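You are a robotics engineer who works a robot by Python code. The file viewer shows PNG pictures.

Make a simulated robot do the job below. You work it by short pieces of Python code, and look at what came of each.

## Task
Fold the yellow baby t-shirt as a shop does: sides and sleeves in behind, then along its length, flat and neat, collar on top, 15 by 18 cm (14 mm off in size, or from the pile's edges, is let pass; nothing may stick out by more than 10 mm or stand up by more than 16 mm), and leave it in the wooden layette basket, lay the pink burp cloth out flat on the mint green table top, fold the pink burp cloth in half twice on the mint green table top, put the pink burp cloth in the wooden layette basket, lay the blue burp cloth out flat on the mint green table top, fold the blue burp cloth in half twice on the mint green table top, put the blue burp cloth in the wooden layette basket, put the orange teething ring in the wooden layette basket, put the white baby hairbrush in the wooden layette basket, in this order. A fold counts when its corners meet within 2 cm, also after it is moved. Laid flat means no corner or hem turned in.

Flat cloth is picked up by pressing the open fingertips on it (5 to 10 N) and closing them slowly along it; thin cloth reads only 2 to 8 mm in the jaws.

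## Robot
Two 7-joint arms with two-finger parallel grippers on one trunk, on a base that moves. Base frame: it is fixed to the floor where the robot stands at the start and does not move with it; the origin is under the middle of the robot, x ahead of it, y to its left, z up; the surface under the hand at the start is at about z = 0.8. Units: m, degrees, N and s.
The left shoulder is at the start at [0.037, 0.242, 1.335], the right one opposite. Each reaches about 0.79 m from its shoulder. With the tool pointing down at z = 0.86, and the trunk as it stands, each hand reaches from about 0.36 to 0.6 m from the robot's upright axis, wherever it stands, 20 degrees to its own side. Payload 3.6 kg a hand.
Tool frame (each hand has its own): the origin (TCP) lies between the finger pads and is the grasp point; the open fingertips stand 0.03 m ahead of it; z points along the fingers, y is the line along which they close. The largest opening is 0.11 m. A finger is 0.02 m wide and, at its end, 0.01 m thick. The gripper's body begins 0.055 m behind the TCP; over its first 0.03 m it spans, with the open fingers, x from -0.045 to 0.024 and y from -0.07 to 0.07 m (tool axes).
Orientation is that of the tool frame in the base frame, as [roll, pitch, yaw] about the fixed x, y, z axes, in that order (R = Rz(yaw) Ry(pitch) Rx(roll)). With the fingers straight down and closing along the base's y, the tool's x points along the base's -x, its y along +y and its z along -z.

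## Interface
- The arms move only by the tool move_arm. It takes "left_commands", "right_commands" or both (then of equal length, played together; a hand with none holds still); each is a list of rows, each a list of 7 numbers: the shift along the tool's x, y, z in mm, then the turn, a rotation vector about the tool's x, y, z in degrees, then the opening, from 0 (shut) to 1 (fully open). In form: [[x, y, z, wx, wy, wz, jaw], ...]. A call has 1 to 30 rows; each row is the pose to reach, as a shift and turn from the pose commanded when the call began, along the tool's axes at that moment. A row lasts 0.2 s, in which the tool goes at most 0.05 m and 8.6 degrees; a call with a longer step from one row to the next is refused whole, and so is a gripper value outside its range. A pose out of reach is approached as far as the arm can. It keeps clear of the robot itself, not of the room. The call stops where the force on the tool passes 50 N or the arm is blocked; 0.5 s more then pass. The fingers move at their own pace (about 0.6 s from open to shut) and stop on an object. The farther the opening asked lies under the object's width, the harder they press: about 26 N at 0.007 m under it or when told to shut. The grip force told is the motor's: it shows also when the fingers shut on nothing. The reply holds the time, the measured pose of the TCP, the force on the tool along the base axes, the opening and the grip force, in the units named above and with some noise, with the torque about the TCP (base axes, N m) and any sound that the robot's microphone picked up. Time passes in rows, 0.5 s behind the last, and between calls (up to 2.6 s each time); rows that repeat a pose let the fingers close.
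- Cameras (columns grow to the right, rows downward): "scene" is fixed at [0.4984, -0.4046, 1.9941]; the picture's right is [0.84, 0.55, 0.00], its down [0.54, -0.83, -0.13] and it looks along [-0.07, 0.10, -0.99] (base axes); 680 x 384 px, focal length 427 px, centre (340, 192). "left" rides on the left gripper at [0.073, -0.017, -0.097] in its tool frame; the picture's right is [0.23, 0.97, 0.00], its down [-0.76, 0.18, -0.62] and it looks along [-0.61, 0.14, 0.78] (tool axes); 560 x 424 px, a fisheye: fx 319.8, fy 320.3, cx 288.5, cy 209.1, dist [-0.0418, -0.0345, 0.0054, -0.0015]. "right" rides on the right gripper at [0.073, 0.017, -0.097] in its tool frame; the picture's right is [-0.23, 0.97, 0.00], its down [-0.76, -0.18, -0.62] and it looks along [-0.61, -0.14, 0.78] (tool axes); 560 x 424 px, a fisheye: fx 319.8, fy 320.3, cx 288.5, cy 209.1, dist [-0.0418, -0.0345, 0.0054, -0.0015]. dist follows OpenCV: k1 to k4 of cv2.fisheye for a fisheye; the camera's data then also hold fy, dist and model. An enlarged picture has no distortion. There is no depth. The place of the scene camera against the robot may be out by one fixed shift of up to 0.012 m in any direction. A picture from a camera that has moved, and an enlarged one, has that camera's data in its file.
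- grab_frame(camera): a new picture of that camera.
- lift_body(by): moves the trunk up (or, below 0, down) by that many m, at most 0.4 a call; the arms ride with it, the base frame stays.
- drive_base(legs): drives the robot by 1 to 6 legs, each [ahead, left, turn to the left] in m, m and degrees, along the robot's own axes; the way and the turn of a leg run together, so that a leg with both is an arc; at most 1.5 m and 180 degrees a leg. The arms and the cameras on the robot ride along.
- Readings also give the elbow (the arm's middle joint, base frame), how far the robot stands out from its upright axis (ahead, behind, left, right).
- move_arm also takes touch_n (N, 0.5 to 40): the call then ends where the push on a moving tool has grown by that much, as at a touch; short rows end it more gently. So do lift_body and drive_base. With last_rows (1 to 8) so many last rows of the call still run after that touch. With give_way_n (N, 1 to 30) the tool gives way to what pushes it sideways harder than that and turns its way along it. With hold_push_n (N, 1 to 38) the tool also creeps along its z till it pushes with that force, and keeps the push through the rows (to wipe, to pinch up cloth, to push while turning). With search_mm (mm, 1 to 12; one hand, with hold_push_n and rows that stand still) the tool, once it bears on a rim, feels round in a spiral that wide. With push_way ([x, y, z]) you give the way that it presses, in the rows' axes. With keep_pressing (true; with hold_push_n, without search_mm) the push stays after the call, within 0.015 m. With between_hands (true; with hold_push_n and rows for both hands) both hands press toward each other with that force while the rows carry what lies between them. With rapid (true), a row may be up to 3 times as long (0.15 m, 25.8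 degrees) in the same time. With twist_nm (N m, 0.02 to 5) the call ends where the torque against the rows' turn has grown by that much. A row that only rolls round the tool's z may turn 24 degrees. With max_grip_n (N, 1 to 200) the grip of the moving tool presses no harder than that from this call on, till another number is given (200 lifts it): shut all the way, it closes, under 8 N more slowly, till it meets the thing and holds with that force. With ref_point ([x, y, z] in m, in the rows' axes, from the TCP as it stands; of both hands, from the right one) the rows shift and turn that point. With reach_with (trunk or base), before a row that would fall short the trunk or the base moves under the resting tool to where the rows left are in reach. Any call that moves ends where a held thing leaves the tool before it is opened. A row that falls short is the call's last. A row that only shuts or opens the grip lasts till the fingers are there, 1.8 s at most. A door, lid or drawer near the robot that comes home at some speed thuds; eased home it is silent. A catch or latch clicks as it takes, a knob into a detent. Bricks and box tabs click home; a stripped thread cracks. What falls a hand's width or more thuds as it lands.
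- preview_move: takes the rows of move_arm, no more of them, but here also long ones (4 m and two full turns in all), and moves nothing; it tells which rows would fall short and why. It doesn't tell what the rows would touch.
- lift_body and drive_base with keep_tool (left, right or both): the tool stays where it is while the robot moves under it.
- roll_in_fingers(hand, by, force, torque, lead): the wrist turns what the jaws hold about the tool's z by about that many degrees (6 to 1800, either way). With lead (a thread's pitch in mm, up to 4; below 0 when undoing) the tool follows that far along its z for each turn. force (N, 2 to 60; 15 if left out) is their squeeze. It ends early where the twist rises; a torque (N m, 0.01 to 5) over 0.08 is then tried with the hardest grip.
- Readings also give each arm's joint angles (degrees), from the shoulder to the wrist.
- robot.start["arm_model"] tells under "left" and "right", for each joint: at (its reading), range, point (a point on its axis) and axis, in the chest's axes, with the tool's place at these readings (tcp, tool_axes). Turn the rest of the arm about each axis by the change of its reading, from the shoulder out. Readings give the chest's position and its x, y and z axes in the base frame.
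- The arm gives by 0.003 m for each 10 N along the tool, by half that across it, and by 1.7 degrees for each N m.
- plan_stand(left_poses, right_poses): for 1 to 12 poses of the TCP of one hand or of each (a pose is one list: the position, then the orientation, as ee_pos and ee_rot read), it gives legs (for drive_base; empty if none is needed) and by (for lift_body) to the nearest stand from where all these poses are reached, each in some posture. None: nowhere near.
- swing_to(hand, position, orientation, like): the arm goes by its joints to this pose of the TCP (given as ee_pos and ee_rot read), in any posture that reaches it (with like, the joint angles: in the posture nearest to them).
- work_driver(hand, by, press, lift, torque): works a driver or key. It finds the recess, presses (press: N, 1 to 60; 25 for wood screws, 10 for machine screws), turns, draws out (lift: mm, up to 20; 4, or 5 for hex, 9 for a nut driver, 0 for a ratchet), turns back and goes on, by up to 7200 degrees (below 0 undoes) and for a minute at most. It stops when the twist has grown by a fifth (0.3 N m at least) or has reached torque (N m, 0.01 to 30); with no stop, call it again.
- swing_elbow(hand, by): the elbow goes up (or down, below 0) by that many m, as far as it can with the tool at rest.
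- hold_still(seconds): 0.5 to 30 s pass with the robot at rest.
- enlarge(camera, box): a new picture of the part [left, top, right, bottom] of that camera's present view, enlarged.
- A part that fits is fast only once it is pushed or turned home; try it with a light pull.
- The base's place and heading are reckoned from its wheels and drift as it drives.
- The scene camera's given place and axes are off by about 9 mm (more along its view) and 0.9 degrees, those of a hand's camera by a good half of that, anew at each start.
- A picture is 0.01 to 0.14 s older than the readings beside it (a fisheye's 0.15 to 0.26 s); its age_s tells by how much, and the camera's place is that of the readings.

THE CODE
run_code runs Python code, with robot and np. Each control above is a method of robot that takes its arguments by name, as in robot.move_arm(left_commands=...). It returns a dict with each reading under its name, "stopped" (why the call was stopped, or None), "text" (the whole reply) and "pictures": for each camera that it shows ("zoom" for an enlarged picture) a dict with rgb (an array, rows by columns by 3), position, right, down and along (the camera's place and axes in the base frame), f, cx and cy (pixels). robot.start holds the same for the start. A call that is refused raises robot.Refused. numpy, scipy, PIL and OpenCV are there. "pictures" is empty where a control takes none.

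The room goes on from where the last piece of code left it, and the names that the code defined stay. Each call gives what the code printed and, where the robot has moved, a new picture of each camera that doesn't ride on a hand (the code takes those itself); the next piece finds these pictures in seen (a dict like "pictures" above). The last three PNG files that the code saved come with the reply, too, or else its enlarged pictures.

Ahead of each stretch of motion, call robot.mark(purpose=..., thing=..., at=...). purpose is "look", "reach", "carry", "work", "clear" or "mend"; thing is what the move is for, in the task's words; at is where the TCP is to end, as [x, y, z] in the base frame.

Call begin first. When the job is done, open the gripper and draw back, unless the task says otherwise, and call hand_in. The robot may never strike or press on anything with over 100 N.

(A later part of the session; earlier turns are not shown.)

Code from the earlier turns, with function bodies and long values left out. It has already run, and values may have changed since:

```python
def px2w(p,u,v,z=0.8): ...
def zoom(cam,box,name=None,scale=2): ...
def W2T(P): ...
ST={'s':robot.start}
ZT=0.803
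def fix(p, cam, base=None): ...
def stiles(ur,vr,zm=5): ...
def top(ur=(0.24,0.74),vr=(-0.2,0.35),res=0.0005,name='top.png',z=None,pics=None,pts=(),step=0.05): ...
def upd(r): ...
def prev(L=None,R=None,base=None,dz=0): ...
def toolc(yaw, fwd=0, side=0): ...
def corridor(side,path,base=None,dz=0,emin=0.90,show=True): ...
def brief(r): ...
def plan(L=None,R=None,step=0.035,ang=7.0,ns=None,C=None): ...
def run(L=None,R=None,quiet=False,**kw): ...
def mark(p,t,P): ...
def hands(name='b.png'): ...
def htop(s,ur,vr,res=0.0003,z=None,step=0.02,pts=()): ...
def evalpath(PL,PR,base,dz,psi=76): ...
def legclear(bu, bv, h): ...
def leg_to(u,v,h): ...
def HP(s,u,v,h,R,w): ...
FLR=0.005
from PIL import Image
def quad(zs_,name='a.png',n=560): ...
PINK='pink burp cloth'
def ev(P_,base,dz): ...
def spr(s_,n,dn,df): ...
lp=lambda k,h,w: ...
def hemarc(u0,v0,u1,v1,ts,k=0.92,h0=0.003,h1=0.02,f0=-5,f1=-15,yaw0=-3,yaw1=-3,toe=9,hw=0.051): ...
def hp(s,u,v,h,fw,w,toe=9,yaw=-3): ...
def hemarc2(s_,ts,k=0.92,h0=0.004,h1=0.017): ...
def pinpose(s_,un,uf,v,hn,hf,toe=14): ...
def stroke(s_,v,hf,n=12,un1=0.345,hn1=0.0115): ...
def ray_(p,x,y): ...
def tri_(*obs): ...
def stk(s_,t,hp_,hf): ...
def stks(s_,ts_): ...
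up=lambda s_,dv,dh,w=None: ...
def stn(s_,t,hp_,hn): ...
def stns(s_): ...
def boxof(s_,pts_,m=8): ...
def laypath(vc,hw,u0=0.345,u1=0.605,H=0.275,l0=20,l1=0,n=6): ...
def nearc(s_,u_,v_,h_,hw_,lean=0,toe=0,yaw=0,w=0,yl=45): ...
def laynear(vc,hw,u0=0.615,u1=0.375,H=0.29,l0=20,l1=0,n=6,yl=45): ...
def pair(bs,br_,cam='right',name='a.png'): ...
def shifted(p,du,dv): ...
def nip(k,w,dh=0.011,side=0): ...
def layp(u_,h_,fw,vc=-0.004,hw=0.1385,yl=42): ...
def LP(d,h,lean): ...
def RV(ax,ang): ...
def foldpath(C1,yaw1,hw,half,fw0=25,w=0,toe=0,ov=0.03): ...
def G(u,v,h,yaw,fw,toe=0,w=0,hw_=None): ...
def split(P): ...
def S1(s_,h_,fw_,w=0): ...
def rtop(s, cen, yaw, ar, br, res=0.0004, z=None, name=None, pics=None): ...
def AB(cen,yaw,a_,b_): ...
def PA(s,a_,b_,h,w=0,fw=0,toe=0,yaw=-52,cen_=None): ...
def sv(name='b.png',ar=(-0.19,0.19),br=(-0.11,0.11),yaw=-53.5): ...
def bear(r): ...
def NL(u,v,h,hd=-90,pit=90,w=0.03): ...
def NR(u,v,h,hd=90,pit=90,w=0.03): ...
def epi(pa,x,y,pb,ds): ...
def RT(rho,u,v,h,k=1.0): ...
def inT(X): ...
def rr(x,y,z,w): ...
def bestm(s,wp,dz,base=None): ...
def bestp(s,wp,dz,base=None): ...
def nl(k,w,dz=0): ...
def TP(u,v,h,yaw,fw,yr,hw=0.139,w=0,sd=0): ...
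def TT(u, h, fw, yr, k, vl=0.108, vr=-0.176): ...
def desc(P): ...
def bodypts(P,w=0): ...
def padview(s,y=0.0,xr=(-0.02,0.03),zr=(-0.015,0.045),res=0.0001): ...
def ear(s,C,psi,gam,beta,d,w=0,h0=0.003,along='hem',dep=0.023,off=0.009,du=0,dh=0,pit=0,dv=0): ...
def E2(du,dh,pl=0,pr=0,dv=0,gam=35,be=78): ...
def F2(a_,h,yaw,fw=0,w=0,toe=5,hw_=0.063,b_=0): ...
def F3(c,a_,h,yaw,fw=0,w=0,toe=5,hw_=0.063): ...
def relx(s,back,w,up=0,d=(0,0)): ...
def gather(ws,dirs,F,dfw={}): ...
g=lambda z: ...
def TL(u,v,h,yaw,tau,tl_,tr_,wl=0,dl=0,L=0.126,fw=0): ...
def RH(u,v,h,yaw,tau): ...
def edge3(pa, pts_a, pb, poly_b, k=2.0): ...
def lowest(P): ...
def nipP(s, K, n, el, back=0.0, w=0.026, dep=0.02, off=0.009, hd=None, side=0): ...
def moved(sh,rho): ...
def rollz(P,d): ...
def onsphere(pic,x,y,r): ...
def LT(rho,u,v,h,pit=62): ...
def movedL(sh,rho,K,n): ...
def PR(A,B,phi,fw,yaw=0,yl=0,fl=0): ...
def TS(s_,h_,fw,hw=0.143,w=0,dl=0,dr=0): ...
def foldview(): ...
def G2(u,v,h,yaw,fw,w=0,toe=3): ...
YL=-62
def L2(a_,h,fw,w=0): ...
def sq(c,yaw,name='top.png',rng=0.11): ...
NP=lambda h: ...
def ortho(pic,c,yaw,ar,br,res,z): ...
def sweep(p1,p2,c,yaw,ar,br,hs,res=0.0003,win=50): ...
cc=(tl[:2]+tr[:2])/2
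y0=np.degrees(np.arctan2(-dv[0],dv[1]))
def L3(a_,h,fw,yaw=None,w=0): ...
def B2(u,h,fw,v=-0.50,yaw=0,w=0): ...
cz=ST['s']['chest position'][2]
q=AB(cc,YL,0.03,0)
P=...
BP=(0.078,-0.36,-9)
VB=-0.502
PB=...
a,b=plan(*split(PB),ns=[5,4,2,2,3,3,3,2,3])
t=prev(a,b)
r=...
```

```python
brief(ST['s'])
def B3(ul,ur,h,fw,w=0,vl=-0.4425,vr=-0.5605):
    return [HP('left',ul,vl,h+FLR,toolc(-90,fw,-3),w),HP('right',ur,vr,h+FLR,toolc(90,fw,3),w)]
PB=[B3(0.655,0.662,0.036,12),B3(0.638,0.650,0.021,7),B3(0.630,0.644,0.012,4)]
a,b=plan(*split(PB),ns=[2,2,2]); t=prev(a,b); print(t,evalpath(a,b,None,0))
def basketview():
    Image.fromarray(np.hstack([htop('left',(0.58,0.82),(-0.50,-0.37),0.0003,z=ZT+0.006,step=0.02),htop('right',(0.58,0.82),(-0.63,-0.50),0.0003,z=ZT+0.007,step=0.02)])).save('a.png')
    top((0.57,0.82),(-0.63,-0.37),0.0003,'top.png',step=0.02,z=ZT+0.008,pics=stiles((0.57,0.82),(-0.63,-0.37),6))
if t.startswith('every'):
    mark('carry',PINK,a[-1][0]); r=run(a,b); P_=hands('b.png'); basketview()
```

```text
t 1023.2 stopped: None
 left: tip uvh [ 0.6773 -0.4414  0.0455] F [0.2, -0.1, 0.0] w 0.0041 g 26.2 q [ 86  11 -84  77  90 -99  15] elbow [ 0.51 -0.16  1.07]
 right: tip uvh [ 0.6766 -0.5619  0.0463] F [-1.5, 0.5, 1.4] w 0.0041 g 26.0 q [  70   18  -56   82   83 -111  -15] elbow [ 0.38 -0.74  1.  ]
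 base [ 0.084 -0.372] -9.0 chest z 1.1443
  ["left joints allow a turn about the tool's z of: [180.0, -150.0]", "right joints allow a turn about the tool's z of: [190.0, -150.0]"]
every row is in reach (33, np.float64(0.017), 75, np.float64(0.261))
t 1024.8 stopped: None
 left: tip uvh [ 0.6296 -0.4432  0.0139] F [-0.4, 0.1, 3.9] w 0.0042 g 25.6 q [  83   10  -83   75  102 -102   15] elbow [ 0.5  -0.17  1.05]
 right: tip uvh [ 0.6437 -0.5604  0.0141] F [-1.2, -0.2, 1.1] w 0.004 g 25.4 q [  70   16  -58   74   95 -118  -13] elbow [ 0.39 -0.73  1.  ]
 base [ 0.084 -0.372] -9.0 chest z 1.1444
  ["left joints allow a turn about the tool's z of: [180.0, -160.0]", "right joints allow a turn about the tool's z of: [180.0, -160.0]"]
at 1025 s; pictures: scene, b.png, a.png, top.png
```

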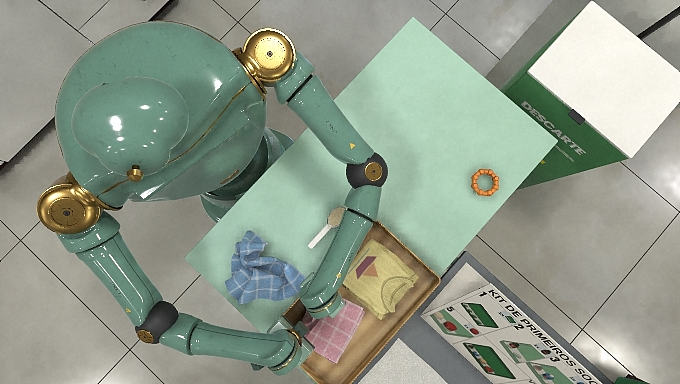

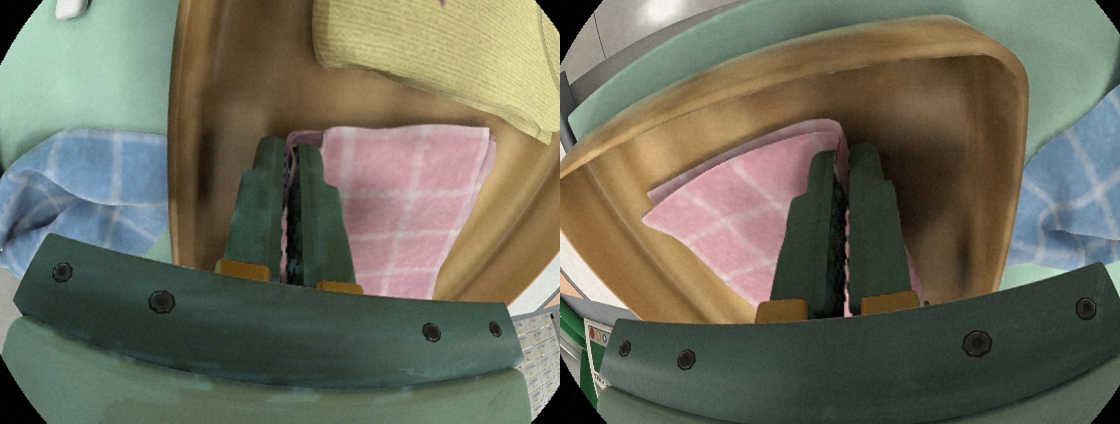

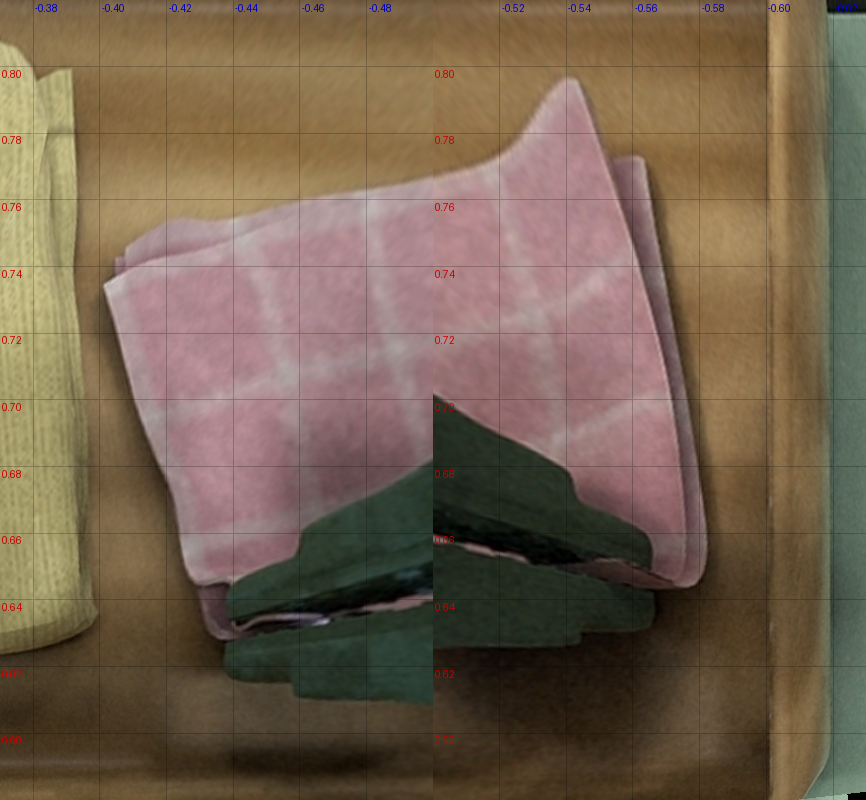

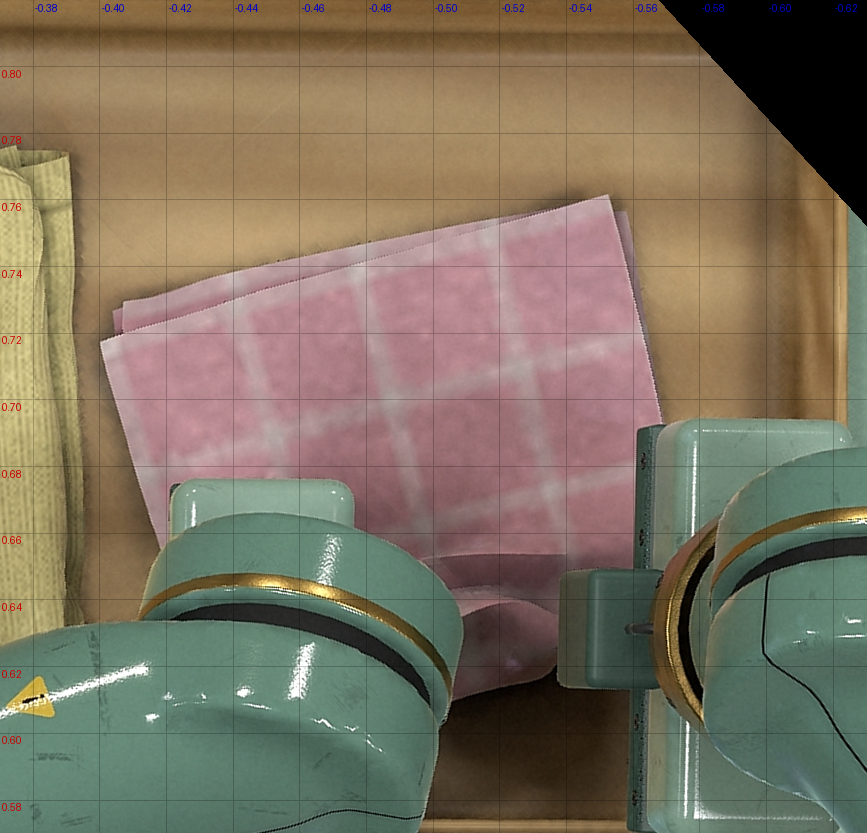

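```python
PB=[B3(0.629,0.641,0.014,4,0.014),B3(0.626,0.636,0.016,4,0.022),B3(0.623,0.630,0.04,3,0.024),B3(0.620,0.625,0.075,2,0.03),B3(0.615,0.62,0.10,2,0.035)]
a,b=plan(*split(PB),ns=[1,1,2,2,1]); t=prev(a,b); print(t,evalpath(a,b,None,0))
if t.startswith('every'):
    mark('clear',PINK,a[-1][0]); r=run(a,b); P_=hands('b.png'); basketview()
```

```text
every row is in reach (33, np.float64(0.017), 75, np.float64(0.251))
t 1026.7 stopped: None
 left: tip uvh [ 0.6146 -0.4414  0.0988] F [-0.2, -0.1, 0.1] w 0.0353 g 0.1 q [  93   12  -82   81  116 -111   23] elbow [ 0.51 -0.16  1.1 ]
 right: tip uvh [ 0.6195 -0.5603  0.1012] F [-1.3, 0.1, 1.3] w 0.035 g 0.0 q [  81   21  -62   84  116 -130    4] elbow [ 0.4  -0.75  1.05]
 base [ 0.084 -0.372] -9.0 chest z 1.1443
  ["left joints allow a turn about the tool's z of: [210.0, -190.0]", "right joints allow a turn about the tool's z of: [180.0, -190.0]"]
at 1027 s; pictures: scene, b.png, a.png, top.png
```

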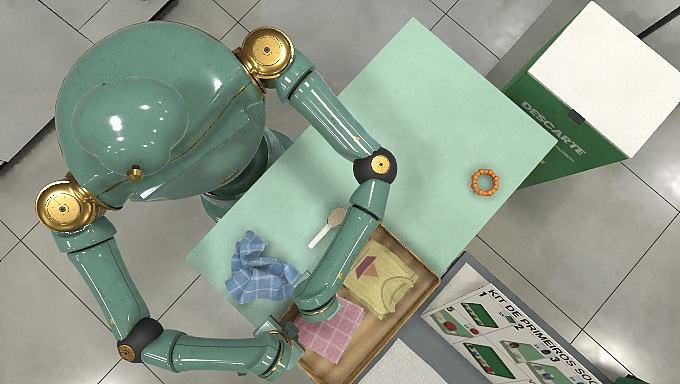

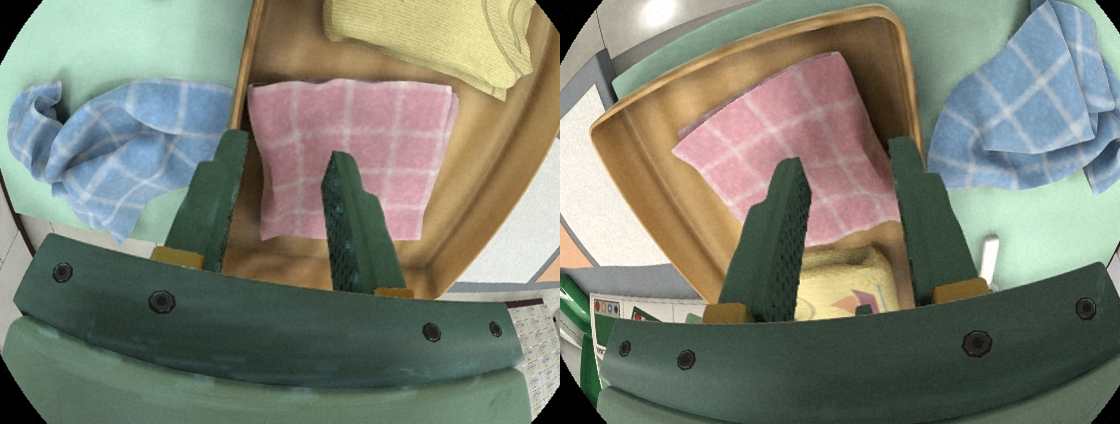

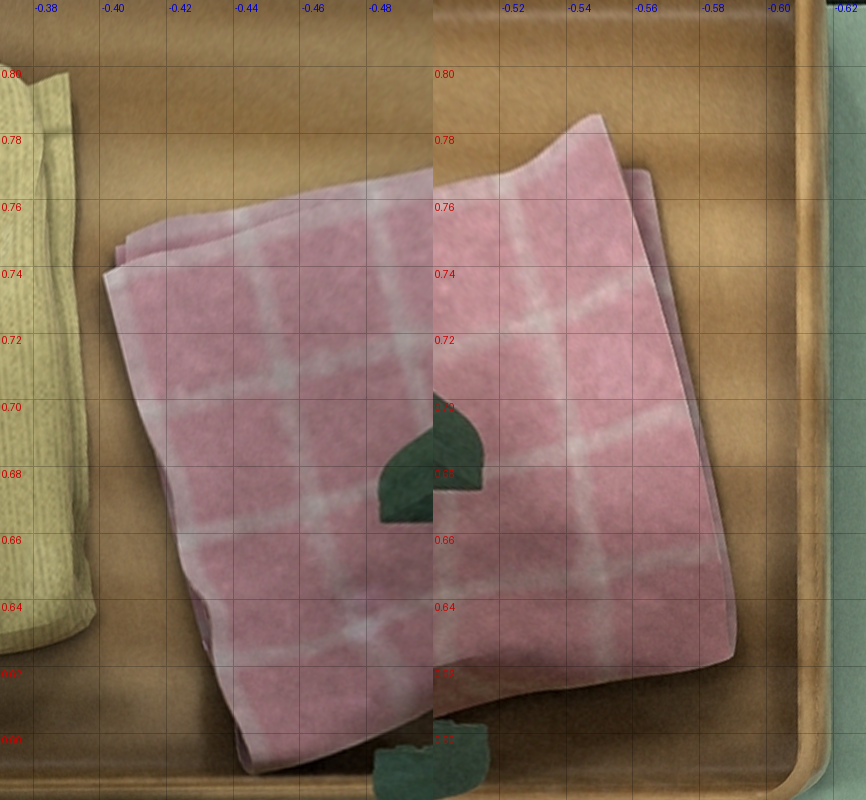

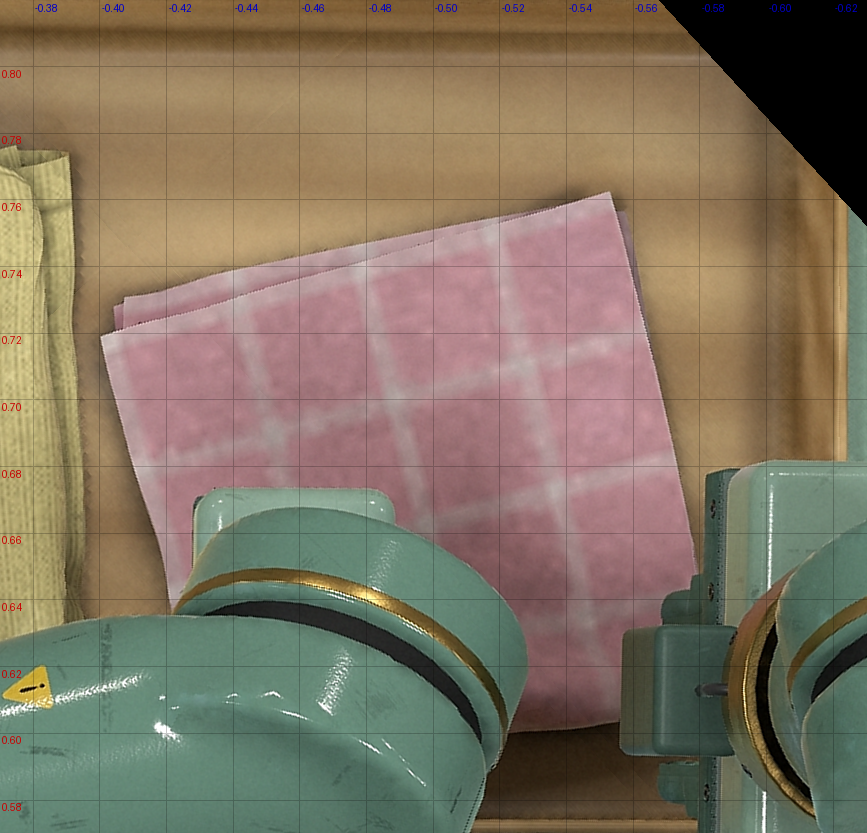

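```python
P_={s:robot.grab_frame(camera=s)['pictures'][s] for s in('left','right')}
zbl=fix(zoom('left',[0,50,240,260]),'left',P_['left']); zbr=fix(zoom('right',[350,0,560,210]),'right',P_['right'])
Image.fromarray(np.hstack([np.array(Image.fromarray(z['rgb']).resize((900,900),Image.LANCZOS)) for z in(zbl,zbr)])).save('a.png'); print(zbl['rgb'].shape,zbr['rgb'].shape)
spb=stiles((0.31,0.59),(-0.66,-0.40),6); top((0.31,0.59),(-0.66,-0.40),0.00025,'top.png',step=0.02,pics=spb,z=ZT+0.008)
z=zoom('left',[405,55,495,145]); Image.fromarray(g(z)).resize((700,700),Image.LANCZOS).save('b.png')
```

```text
(560, 560, 3) (560, 560, 3)
at 1027 s; pictures: a.png, top.png, b.png
```

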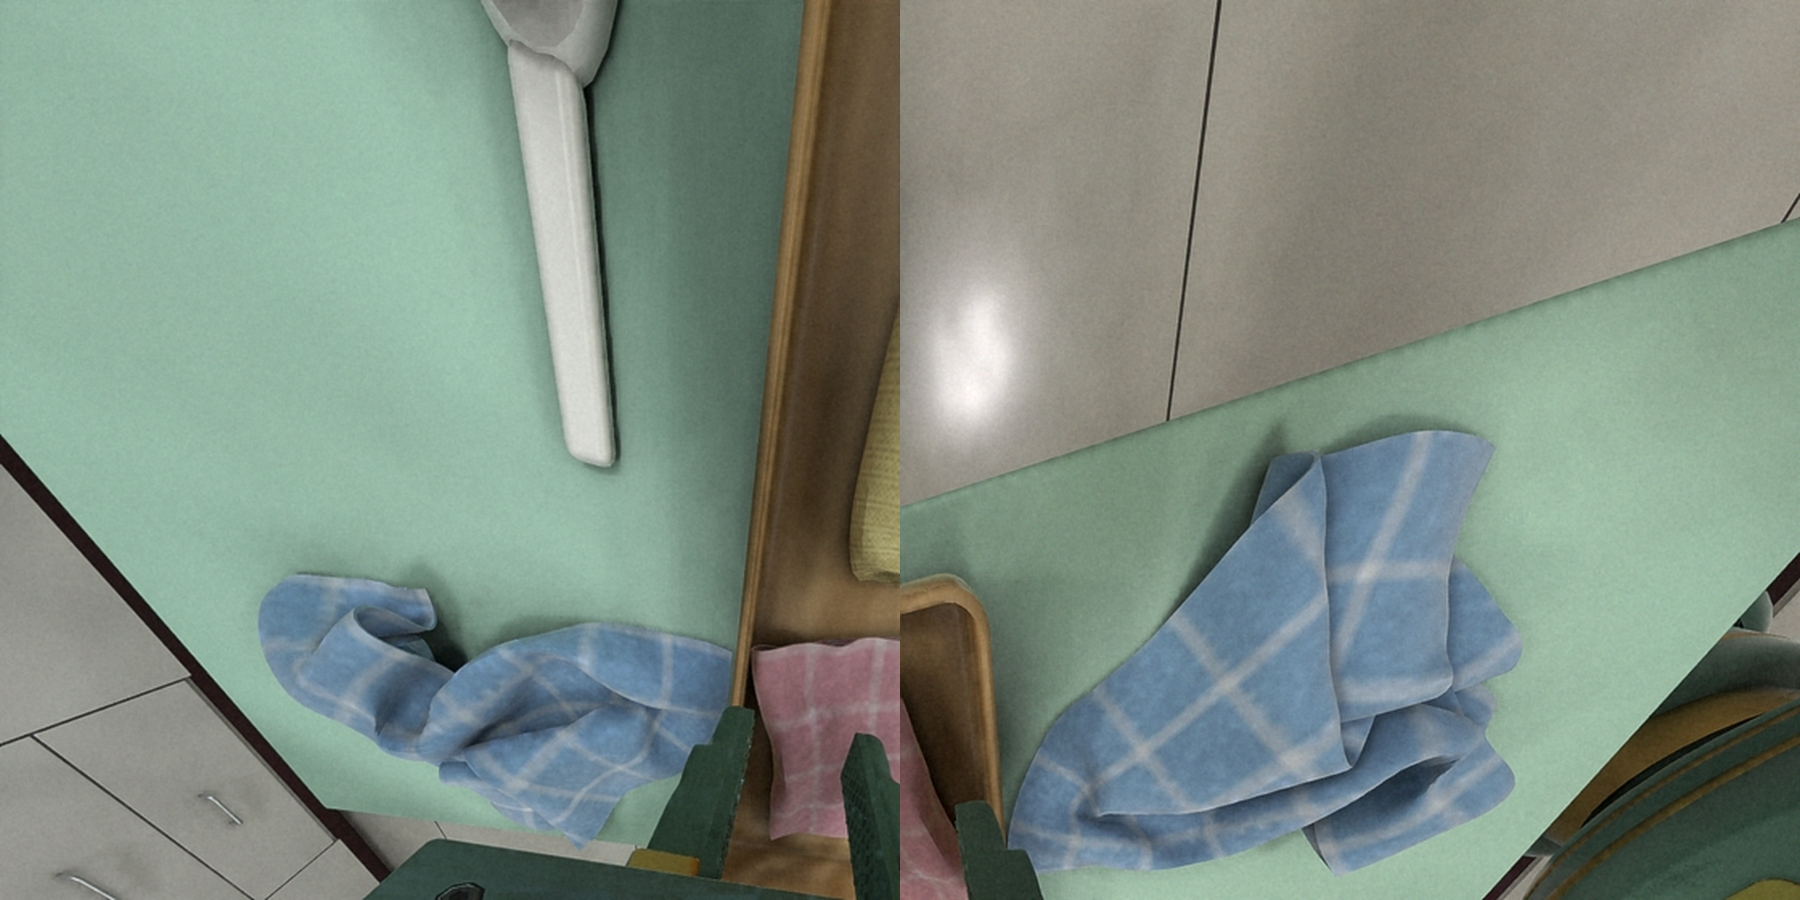

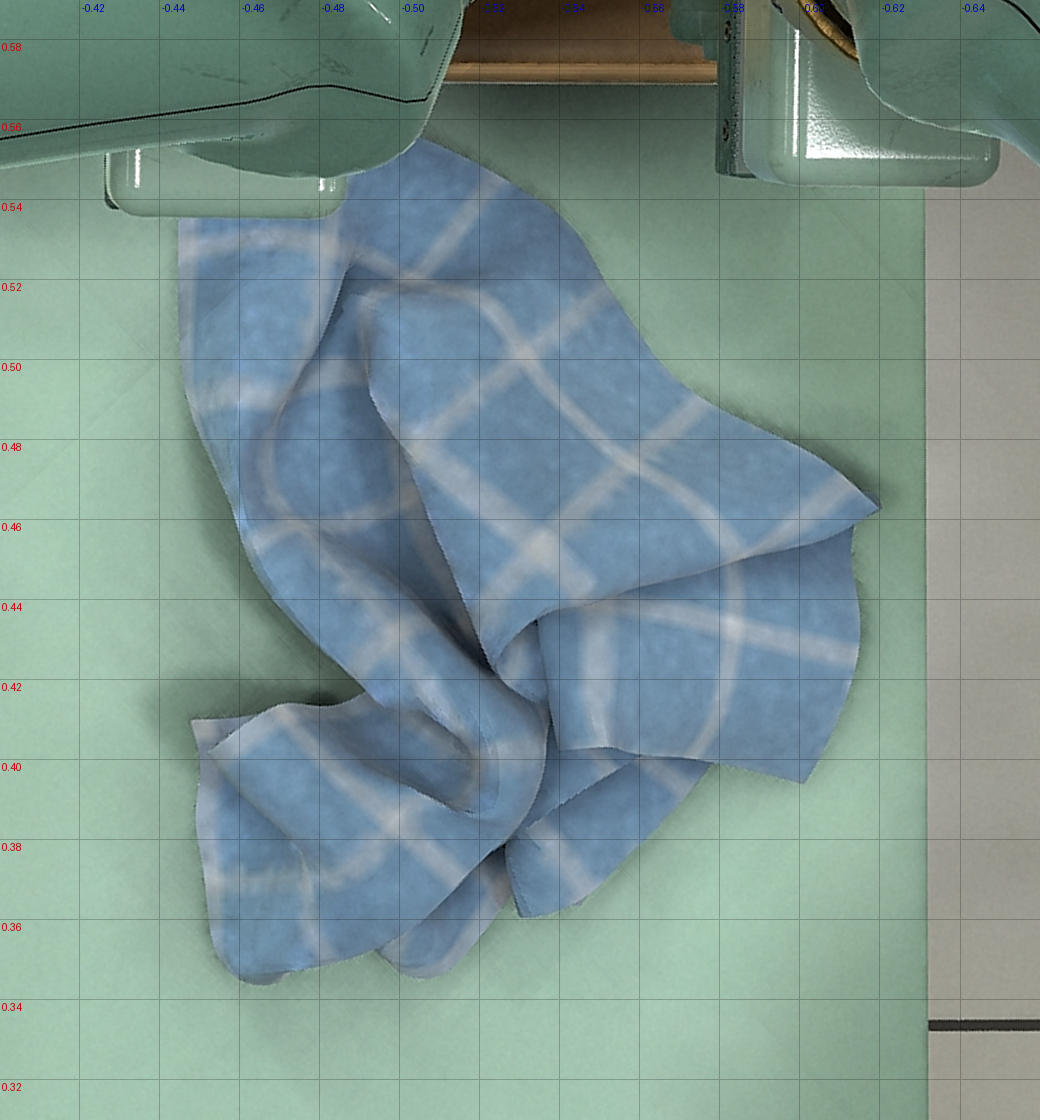

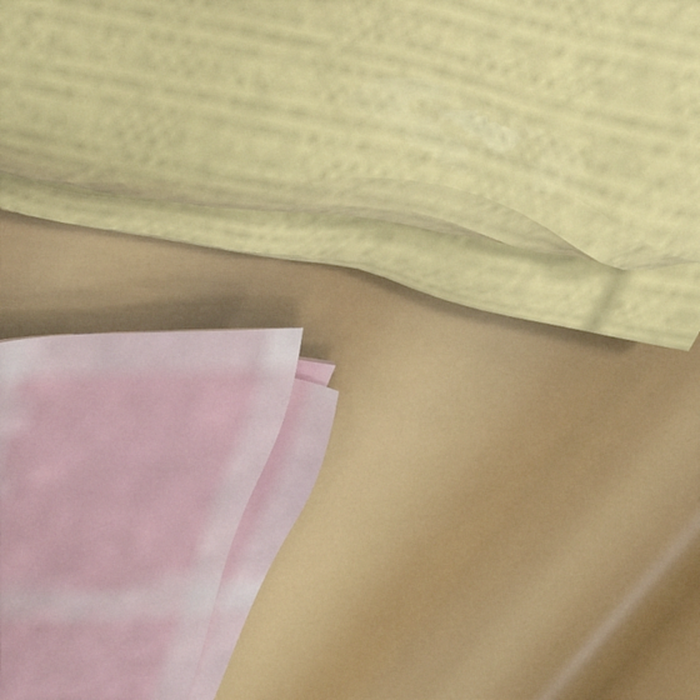

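```python
bs=robot.grab_frame(camera='scene')['pictures']['scene']
zl=fix(zoom('left',[15,60,95,140]),'left',P_['left']); zr=fix(zoom('right',[500,150,560,210]),'right',P_['right']); zs_=shifted(fix(zoom('scene',[232,222,272,252]),'scene',bs),0.011,-0.002)
Image.fromarray(np.hstack([np.array(Image.fromarray(g(z)).resize((840,840),Image.LANCZOS)) for z in(zl,zr)])).save('a.png'); Image.fromarray(zs_['rgb']).resize((1360,768),Image.LANCZOS).save('b.png')
k=560/900
print('raised corner',tri_((zbl,427*k,589*k),(zbr,(1337-900)*k,876*k)))
print('flat corner',tri_((zbl,497*k,808*k),(zbr,(1495-900)*k,445*k)),np.round(W2T(px2w(zbr,(1495-900)*k,445*k,ZT-0.002)),4))
print('tip by the edge',tri_((zbl,585*k,850*k),(zbr,(1320-900)*k,453*k)))
```

```text
raised corner (array([ 0.4222, -0.449 ,  0.027 ]), np.float64(0.0152))
flat corner (array([ 0.4097, -0.6123,  0.0036]), np.float64(0.0017)) [ 0.4024 -0.6116  0.801 ]
tip by the edge (array([ 0.4794, -0.6242,  0.0246]), np.float64(0.0029))
at 1027 s; pictures: a.png, b.png
```

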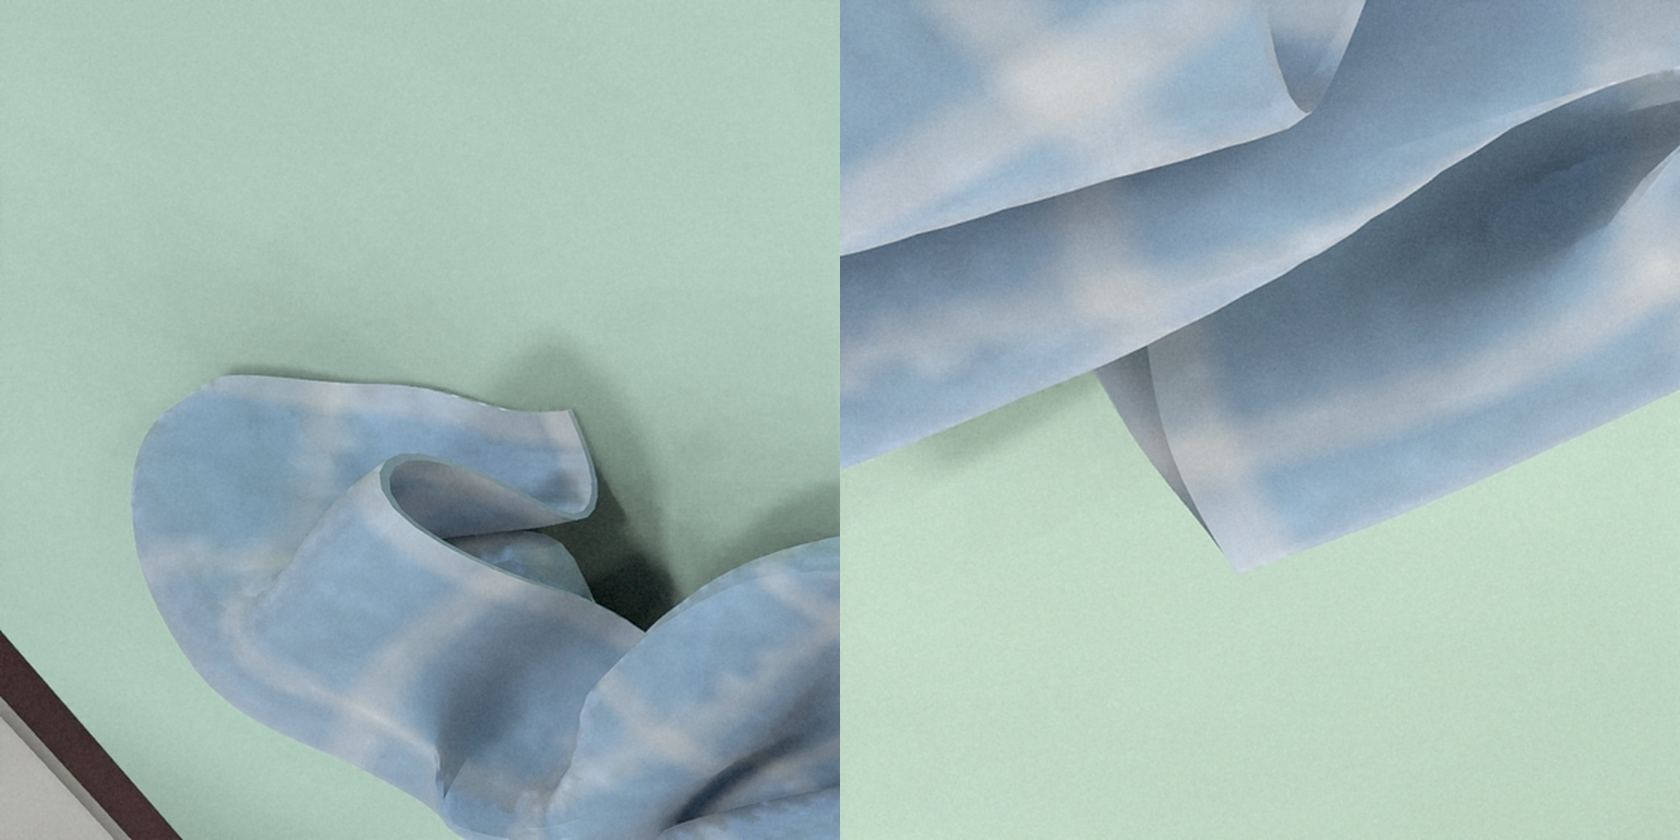

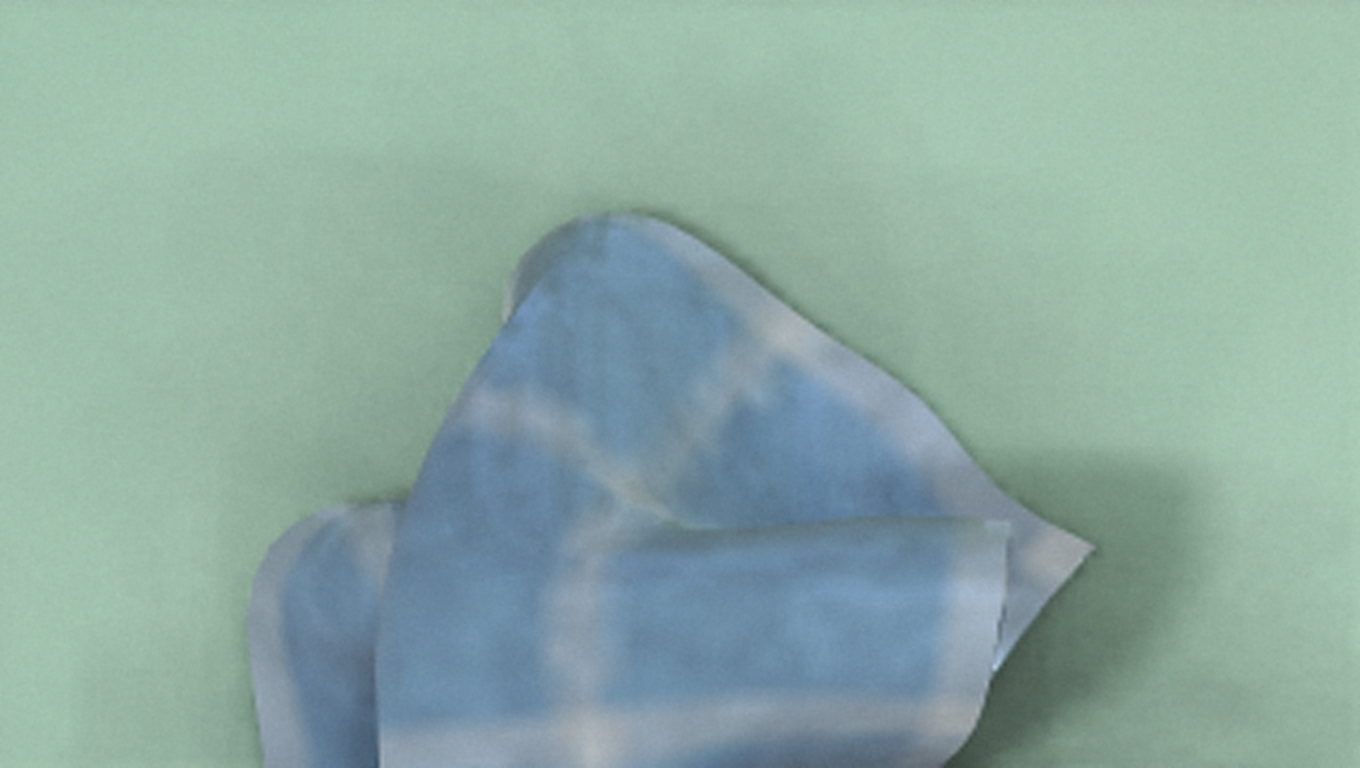

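```python
def EN(u,v,h,hd=85,pit=90,w=0.03): return rollz(NR(u,v,h,hd,pit,w),-90)
print(desc(EN(0.41,-0.65,0)))
for hd in(70,85):
  for pit in(75,90):
    print(hd,pit,[evalpath(None,[EN(0.41,v_,0.0,hd,pit)],None,0) for v_ in(-0.70,-0.645)])
corridor('right',[HP('right',0.43,-0.565,0.0,toolc(30),0),HP('right',0.42,-0.62,0.0,toolc(30),0),EN(0.41,-0.70,0.05,85,45),EN(0.41,-0.69,0),EN(0.41,-0.645,0)],emin=0.75)
Image.fromarray(htop('right',(0.33,0.53),(-0.68,-0.50),0.0003,z=ZT-0.002,step=0.02)).save('a.png')
```

```text
(array([ 0.41  , -0.65  , -0.0035]), array([ 1.  , -0.09, -0.  ]), array([ 0.09,  1.  , -0.  ]))
70 75 [(7, 9, 95, np.float64(0.294)), (6, 9, 104, np.float64(0.256))]
70 90 [(-5, 9, 82, np.float64(0.294)), (-6, 9, 92, np.float64(0.256))]
85 75 [(3, 9, 85, np.float64(0.296)), (10, 9, 94, np.float64(0.258))]
85 90 [(-4, 9, 71, np.float64(0.297)), (-7, 9, 81, np.float64(0.258))]
 b- psi   52.. 140 best   60 m 19 q=[  51   35  -59  125  109 -140   88] | b+ psi   88.. 140 best  108 m 19 q=[ 101   36 -116  125 -129   82 -151] |
 b- psi   48.. 128 best   56 m 16 q=[  40   41  -46  128  110 -144   81] | b+ psi   48.. 128 best  112 m 16 q=[ 108   45 -125  128 -126   75 -155] |
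 b- psi   24.. 104 best   60 m 30 q=[   9   59   -1  113  134 -102 -131] | b+ psi   28.. 104 best   40 m 31 q=[  10   43    9  113 -133  127  -25] |
 b- psi  104.. 140 best  128 m 20 q=[  73   60 -123   73 -136 -101  152] | b+ psi   20.. 140 best  104 m 64 q=[ 45  63 -79  73 -39 100 -75] |
 b- psi  104.. 136 best  124 m 22 q=[  72   60 -121   81 -142  -89  147] | b+ psi   12.. 136 best   68 m 63 q=[ 14  49 -27  81 -69 100 -54] |
at 1027 s; pictures: a.png
```

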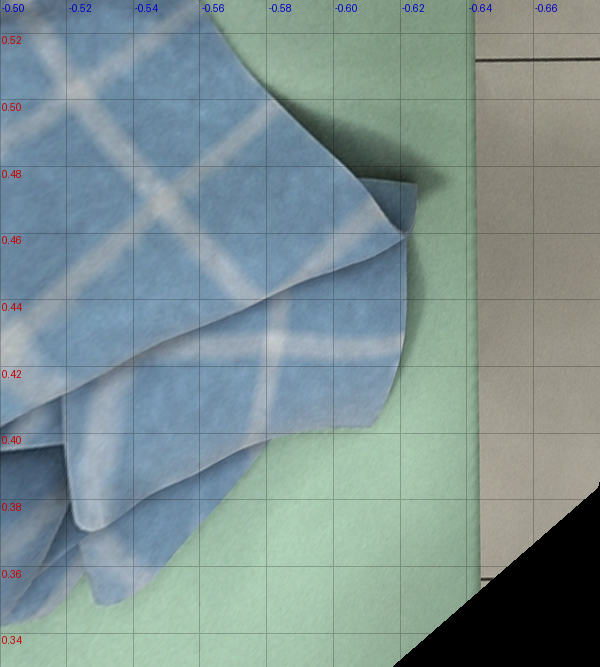

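```python
import inspect, linecache
def src(f):
    try:
        co=f.__code__
        lines=linecache.cache[co.co_filename][2]
        i=co.co_firstlineno-1
        out=[lines[i]]
        ind=len(lines[i])-len(lines[i].lstrip())
        for l in lines[i+1:]:
            if l.strip() and (len(l)-len(l.lstrip()))<=ind: break
            out.append(l)
        return ''.join(out).rstrip()
    except Exception as e:
        return f'?? {f} {e}'
for n in ['T2W','W2T','upd','brief','mark','toolc','rollz','desc','lowest','HP','G','G2','split','PA','AB','NL','NR','LT','RH','TL','PR','TS','ear','nipP','relx','L2','B2','B3','plan','prev','run','still','closing','pinch','gather','bear','spread','tip','leg_to','virt','evalpath','ev','legclear']:
    print(src(globals()[n])); print()
```

```text
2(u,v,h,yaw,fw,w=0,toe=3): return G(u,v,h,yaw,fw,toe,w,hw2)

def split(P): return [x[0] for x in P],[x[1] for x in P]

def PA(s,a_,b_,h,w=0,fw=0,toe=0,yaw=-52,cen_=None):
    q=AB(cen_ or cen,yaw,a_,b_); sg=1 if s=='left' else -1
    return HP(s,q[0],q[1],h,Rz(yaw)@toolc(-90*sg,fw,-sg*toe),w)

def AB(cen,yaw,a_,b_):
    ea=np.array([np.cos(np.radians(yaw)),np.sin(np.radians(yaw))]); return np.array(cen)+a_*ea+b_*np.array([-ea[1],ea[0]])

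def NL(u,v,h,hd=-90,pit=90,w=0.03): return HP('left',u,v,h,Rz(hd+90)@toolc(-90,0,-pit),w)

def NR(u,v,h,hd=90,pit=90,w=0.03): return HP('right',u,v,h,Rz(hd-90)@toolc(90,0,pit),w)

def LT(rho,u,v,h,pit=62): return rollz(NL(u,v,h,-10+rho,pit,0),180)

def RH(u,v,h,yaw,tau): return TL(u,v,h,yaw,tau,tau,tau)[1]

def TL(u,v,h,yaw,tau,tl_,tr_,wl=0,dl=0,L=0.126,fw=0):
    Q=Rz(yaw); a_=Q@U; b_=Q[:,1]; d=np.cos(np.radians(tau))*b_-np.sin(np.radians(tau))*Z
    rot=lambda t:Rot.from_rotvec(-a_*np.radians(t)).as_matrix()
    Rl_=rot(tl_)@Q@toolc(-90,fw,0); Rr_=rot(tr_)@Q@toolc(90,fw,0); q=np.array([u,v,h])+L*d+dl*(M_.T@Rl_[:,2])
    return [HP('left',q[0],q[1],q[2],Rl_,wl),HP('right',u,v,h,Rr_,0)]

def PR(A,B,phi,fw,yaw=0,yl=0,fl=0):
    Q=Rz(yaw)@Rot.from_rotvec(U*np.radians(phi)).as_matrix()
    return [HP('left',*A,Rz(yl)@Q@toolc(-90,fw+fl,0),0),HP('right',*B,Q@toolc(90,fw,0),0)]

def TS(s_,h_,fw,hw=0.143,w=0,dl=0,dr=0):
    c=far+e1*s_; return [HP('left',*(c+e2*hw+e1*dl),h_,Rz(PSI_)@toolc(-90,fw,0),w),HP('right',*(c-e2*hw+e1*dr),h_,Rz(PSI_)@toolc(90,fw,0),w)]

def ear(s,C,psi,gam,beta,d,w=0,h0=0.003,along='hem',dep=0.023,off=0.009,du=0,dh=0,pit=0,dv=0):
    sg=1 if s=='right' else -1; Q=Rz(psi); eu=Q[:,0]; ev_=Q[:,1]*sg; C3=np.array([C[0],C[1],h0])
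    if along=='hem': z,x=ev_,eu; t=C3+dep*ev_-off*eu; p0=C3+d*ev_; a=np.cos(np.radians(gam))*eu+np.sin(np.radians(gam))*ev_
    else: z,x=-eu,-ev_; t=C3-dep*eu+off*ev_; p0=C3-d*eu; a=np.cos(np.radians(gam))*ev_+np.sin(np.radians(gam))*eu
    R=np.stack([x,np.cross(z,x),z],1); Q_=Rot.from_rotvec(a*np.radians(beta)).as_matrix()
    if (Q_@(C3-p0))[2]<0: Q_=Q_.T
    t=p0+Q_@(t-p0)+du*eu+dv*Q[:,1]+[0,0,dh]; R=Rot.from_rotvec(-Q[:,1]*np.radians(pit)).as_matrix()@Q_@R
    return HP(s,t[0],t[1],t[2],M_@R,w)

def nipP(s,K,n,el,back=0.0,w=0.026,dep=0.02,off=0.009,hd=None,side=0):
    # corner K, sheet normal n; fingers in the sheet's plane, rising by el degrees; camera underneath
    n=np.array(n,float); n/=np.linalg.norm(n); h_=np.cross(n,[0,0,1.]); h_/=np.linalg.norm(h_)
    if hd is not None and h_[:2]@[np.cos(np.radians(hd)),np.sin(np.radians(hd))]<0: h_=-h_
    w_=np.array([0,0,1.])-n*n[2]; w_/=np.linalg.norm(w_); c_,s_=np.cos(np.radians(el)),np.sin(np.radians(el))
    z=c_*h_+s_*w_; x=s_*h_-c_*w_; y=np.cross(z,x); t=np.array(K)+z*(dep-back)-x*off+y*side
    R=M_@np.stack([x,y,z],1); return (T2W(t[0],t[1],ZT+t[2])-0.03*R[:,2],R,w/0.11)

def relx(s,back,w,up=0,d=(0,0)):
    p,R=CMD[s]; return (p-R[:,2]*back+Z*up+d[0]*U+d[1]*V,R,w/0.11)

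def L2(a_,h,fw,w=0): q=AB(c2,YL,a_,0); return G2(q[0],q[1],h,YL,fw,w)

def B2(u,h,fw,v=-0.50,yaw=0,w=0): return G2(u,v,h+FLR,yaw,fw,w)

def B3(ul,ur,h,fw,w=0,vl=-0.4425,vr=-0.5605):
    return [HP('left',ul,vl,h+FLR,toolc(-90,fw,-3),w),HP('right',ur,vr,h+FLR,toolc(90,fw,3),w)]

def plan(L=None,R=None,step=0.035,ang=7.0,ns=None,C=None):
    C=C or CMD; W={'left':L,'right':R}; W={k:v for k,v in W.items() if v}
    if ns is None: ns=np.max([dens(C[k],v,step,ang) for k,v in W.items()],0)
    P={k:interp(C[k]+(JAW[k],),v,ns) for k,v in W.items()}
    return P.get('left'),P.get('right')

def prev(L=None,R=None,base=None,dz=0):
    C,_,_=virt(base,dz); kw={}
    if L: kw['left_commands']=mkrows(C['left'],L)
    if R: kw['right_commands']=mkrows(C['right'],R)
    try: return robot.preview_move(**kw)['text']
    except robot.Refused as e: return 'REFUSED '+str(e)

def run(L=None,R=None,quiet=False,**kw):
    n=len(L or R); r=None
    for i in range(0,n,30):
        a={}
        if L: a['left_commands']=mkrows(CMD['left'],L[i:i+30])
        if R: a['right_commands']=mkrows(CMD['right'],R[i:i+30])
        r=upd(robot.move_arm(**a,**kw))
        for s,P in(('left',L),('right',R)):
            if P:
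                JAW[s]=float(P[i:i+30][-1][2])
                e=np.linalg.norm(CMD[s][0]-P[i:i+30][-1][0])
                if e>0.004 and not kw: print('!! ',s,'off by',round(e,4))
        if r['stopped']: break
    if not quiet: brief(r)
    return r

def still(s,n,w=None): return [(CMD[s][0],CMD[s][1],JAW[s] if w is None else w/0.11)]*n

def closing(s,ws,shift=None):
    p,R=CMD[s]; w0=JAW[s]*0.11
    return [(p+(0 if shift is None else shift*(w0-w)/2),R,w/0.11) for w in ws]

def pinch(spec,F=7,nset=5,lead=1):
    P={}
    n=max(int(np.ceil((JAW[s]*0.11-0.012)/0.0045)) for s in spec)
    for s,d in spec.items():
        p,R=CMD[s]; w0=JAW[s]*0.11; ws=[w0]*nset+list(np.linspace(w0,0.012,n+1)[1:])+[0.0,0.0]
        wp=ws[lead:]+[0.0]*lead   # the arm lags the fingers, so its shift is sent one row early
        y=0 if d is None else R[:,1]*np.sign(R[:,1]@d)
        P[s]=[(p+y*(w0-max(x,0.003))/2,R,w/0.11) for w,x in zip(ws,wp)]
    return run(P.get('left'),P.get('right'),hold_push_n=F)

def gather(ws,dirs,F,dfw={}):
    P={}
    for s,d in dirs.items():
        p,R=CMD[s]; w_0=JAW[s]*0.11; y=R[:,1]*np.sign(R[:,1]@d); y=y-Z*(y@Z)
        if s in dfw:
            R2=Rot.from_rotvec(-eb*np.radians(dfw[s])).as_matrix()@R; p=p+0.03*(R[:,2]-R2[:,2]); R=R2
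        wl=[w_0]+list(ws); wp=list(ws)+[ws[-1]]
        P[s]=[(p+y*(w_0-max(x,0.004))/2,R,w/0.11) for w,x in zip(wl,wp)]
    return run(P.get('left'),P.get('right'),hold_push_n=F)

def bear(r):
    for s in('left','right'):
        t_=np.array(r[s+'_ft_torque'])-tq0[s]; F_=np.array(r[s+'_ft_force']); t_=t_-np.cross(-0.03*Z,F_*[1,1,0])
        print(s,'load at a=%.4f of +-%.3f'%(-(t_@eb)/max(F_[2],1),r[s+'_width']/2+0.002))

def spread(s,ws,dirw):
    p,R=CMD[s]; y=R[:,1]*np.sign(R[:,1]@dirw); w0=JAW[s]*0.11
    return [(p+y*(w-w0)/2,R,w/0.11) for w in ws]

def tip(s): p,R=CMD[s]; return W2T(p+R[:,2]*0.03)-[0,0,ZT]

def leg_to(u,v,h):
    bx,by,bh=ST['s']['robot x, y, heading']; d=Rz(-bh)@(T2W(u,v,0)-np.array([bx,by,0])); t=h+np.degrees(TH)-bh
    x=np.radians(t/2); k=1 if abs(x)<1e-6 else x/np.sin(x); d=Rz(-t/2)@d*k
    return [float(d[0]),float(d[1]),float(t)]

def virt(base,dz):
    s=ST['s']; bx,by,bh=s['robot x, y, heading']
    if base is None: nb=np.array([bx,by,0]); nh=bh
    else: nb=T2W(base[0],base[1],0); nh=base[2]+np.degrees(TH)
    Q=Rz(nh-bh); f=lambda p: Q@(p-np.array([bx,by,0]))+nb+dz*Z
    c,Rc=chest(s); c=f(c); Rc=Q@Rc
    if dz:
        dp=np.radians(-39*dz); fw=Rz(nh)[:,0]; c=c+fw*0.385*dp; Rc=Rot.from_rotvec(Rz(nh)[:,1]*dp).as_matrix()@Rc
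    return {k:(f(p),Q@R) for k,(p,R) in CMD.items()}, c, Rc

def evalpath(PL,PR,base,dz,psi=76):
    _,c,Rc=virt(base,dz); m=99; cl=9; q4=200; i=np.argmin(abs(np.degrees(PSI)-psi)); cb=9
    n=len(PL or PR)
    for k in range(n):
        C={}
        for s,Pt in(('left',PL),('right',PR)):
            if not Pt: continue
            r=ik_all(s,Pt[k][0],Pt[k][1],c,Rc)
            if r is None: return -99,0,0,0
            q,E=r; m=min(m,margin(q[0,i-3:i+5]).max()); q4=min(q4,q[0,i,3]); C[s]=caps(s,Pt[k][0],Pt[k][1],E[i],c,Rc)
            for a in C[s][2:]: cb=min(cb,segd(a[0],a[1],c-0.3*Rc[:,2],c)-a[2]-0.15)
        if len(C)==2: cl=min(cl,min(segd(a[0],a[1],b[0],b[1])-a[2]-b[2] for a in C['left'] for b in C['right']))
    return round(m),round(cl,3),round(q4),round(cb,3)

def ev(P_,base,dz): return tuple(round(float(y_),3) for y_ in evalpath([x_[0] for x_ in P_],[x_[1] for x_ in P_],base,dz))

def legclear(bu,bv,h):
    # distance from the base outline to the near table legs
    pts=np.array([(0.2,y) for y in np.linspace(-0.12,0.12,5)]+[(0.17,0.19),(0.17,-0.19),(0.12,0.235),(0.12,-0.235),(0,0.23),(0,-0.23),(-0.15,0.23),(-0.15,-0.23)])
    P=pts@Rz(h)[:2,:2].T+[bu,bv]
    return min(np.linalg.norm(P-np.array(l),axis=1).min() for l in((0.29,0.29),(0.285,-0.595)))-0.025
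at 1027 s; pictures: none, as the robot has not moved
```

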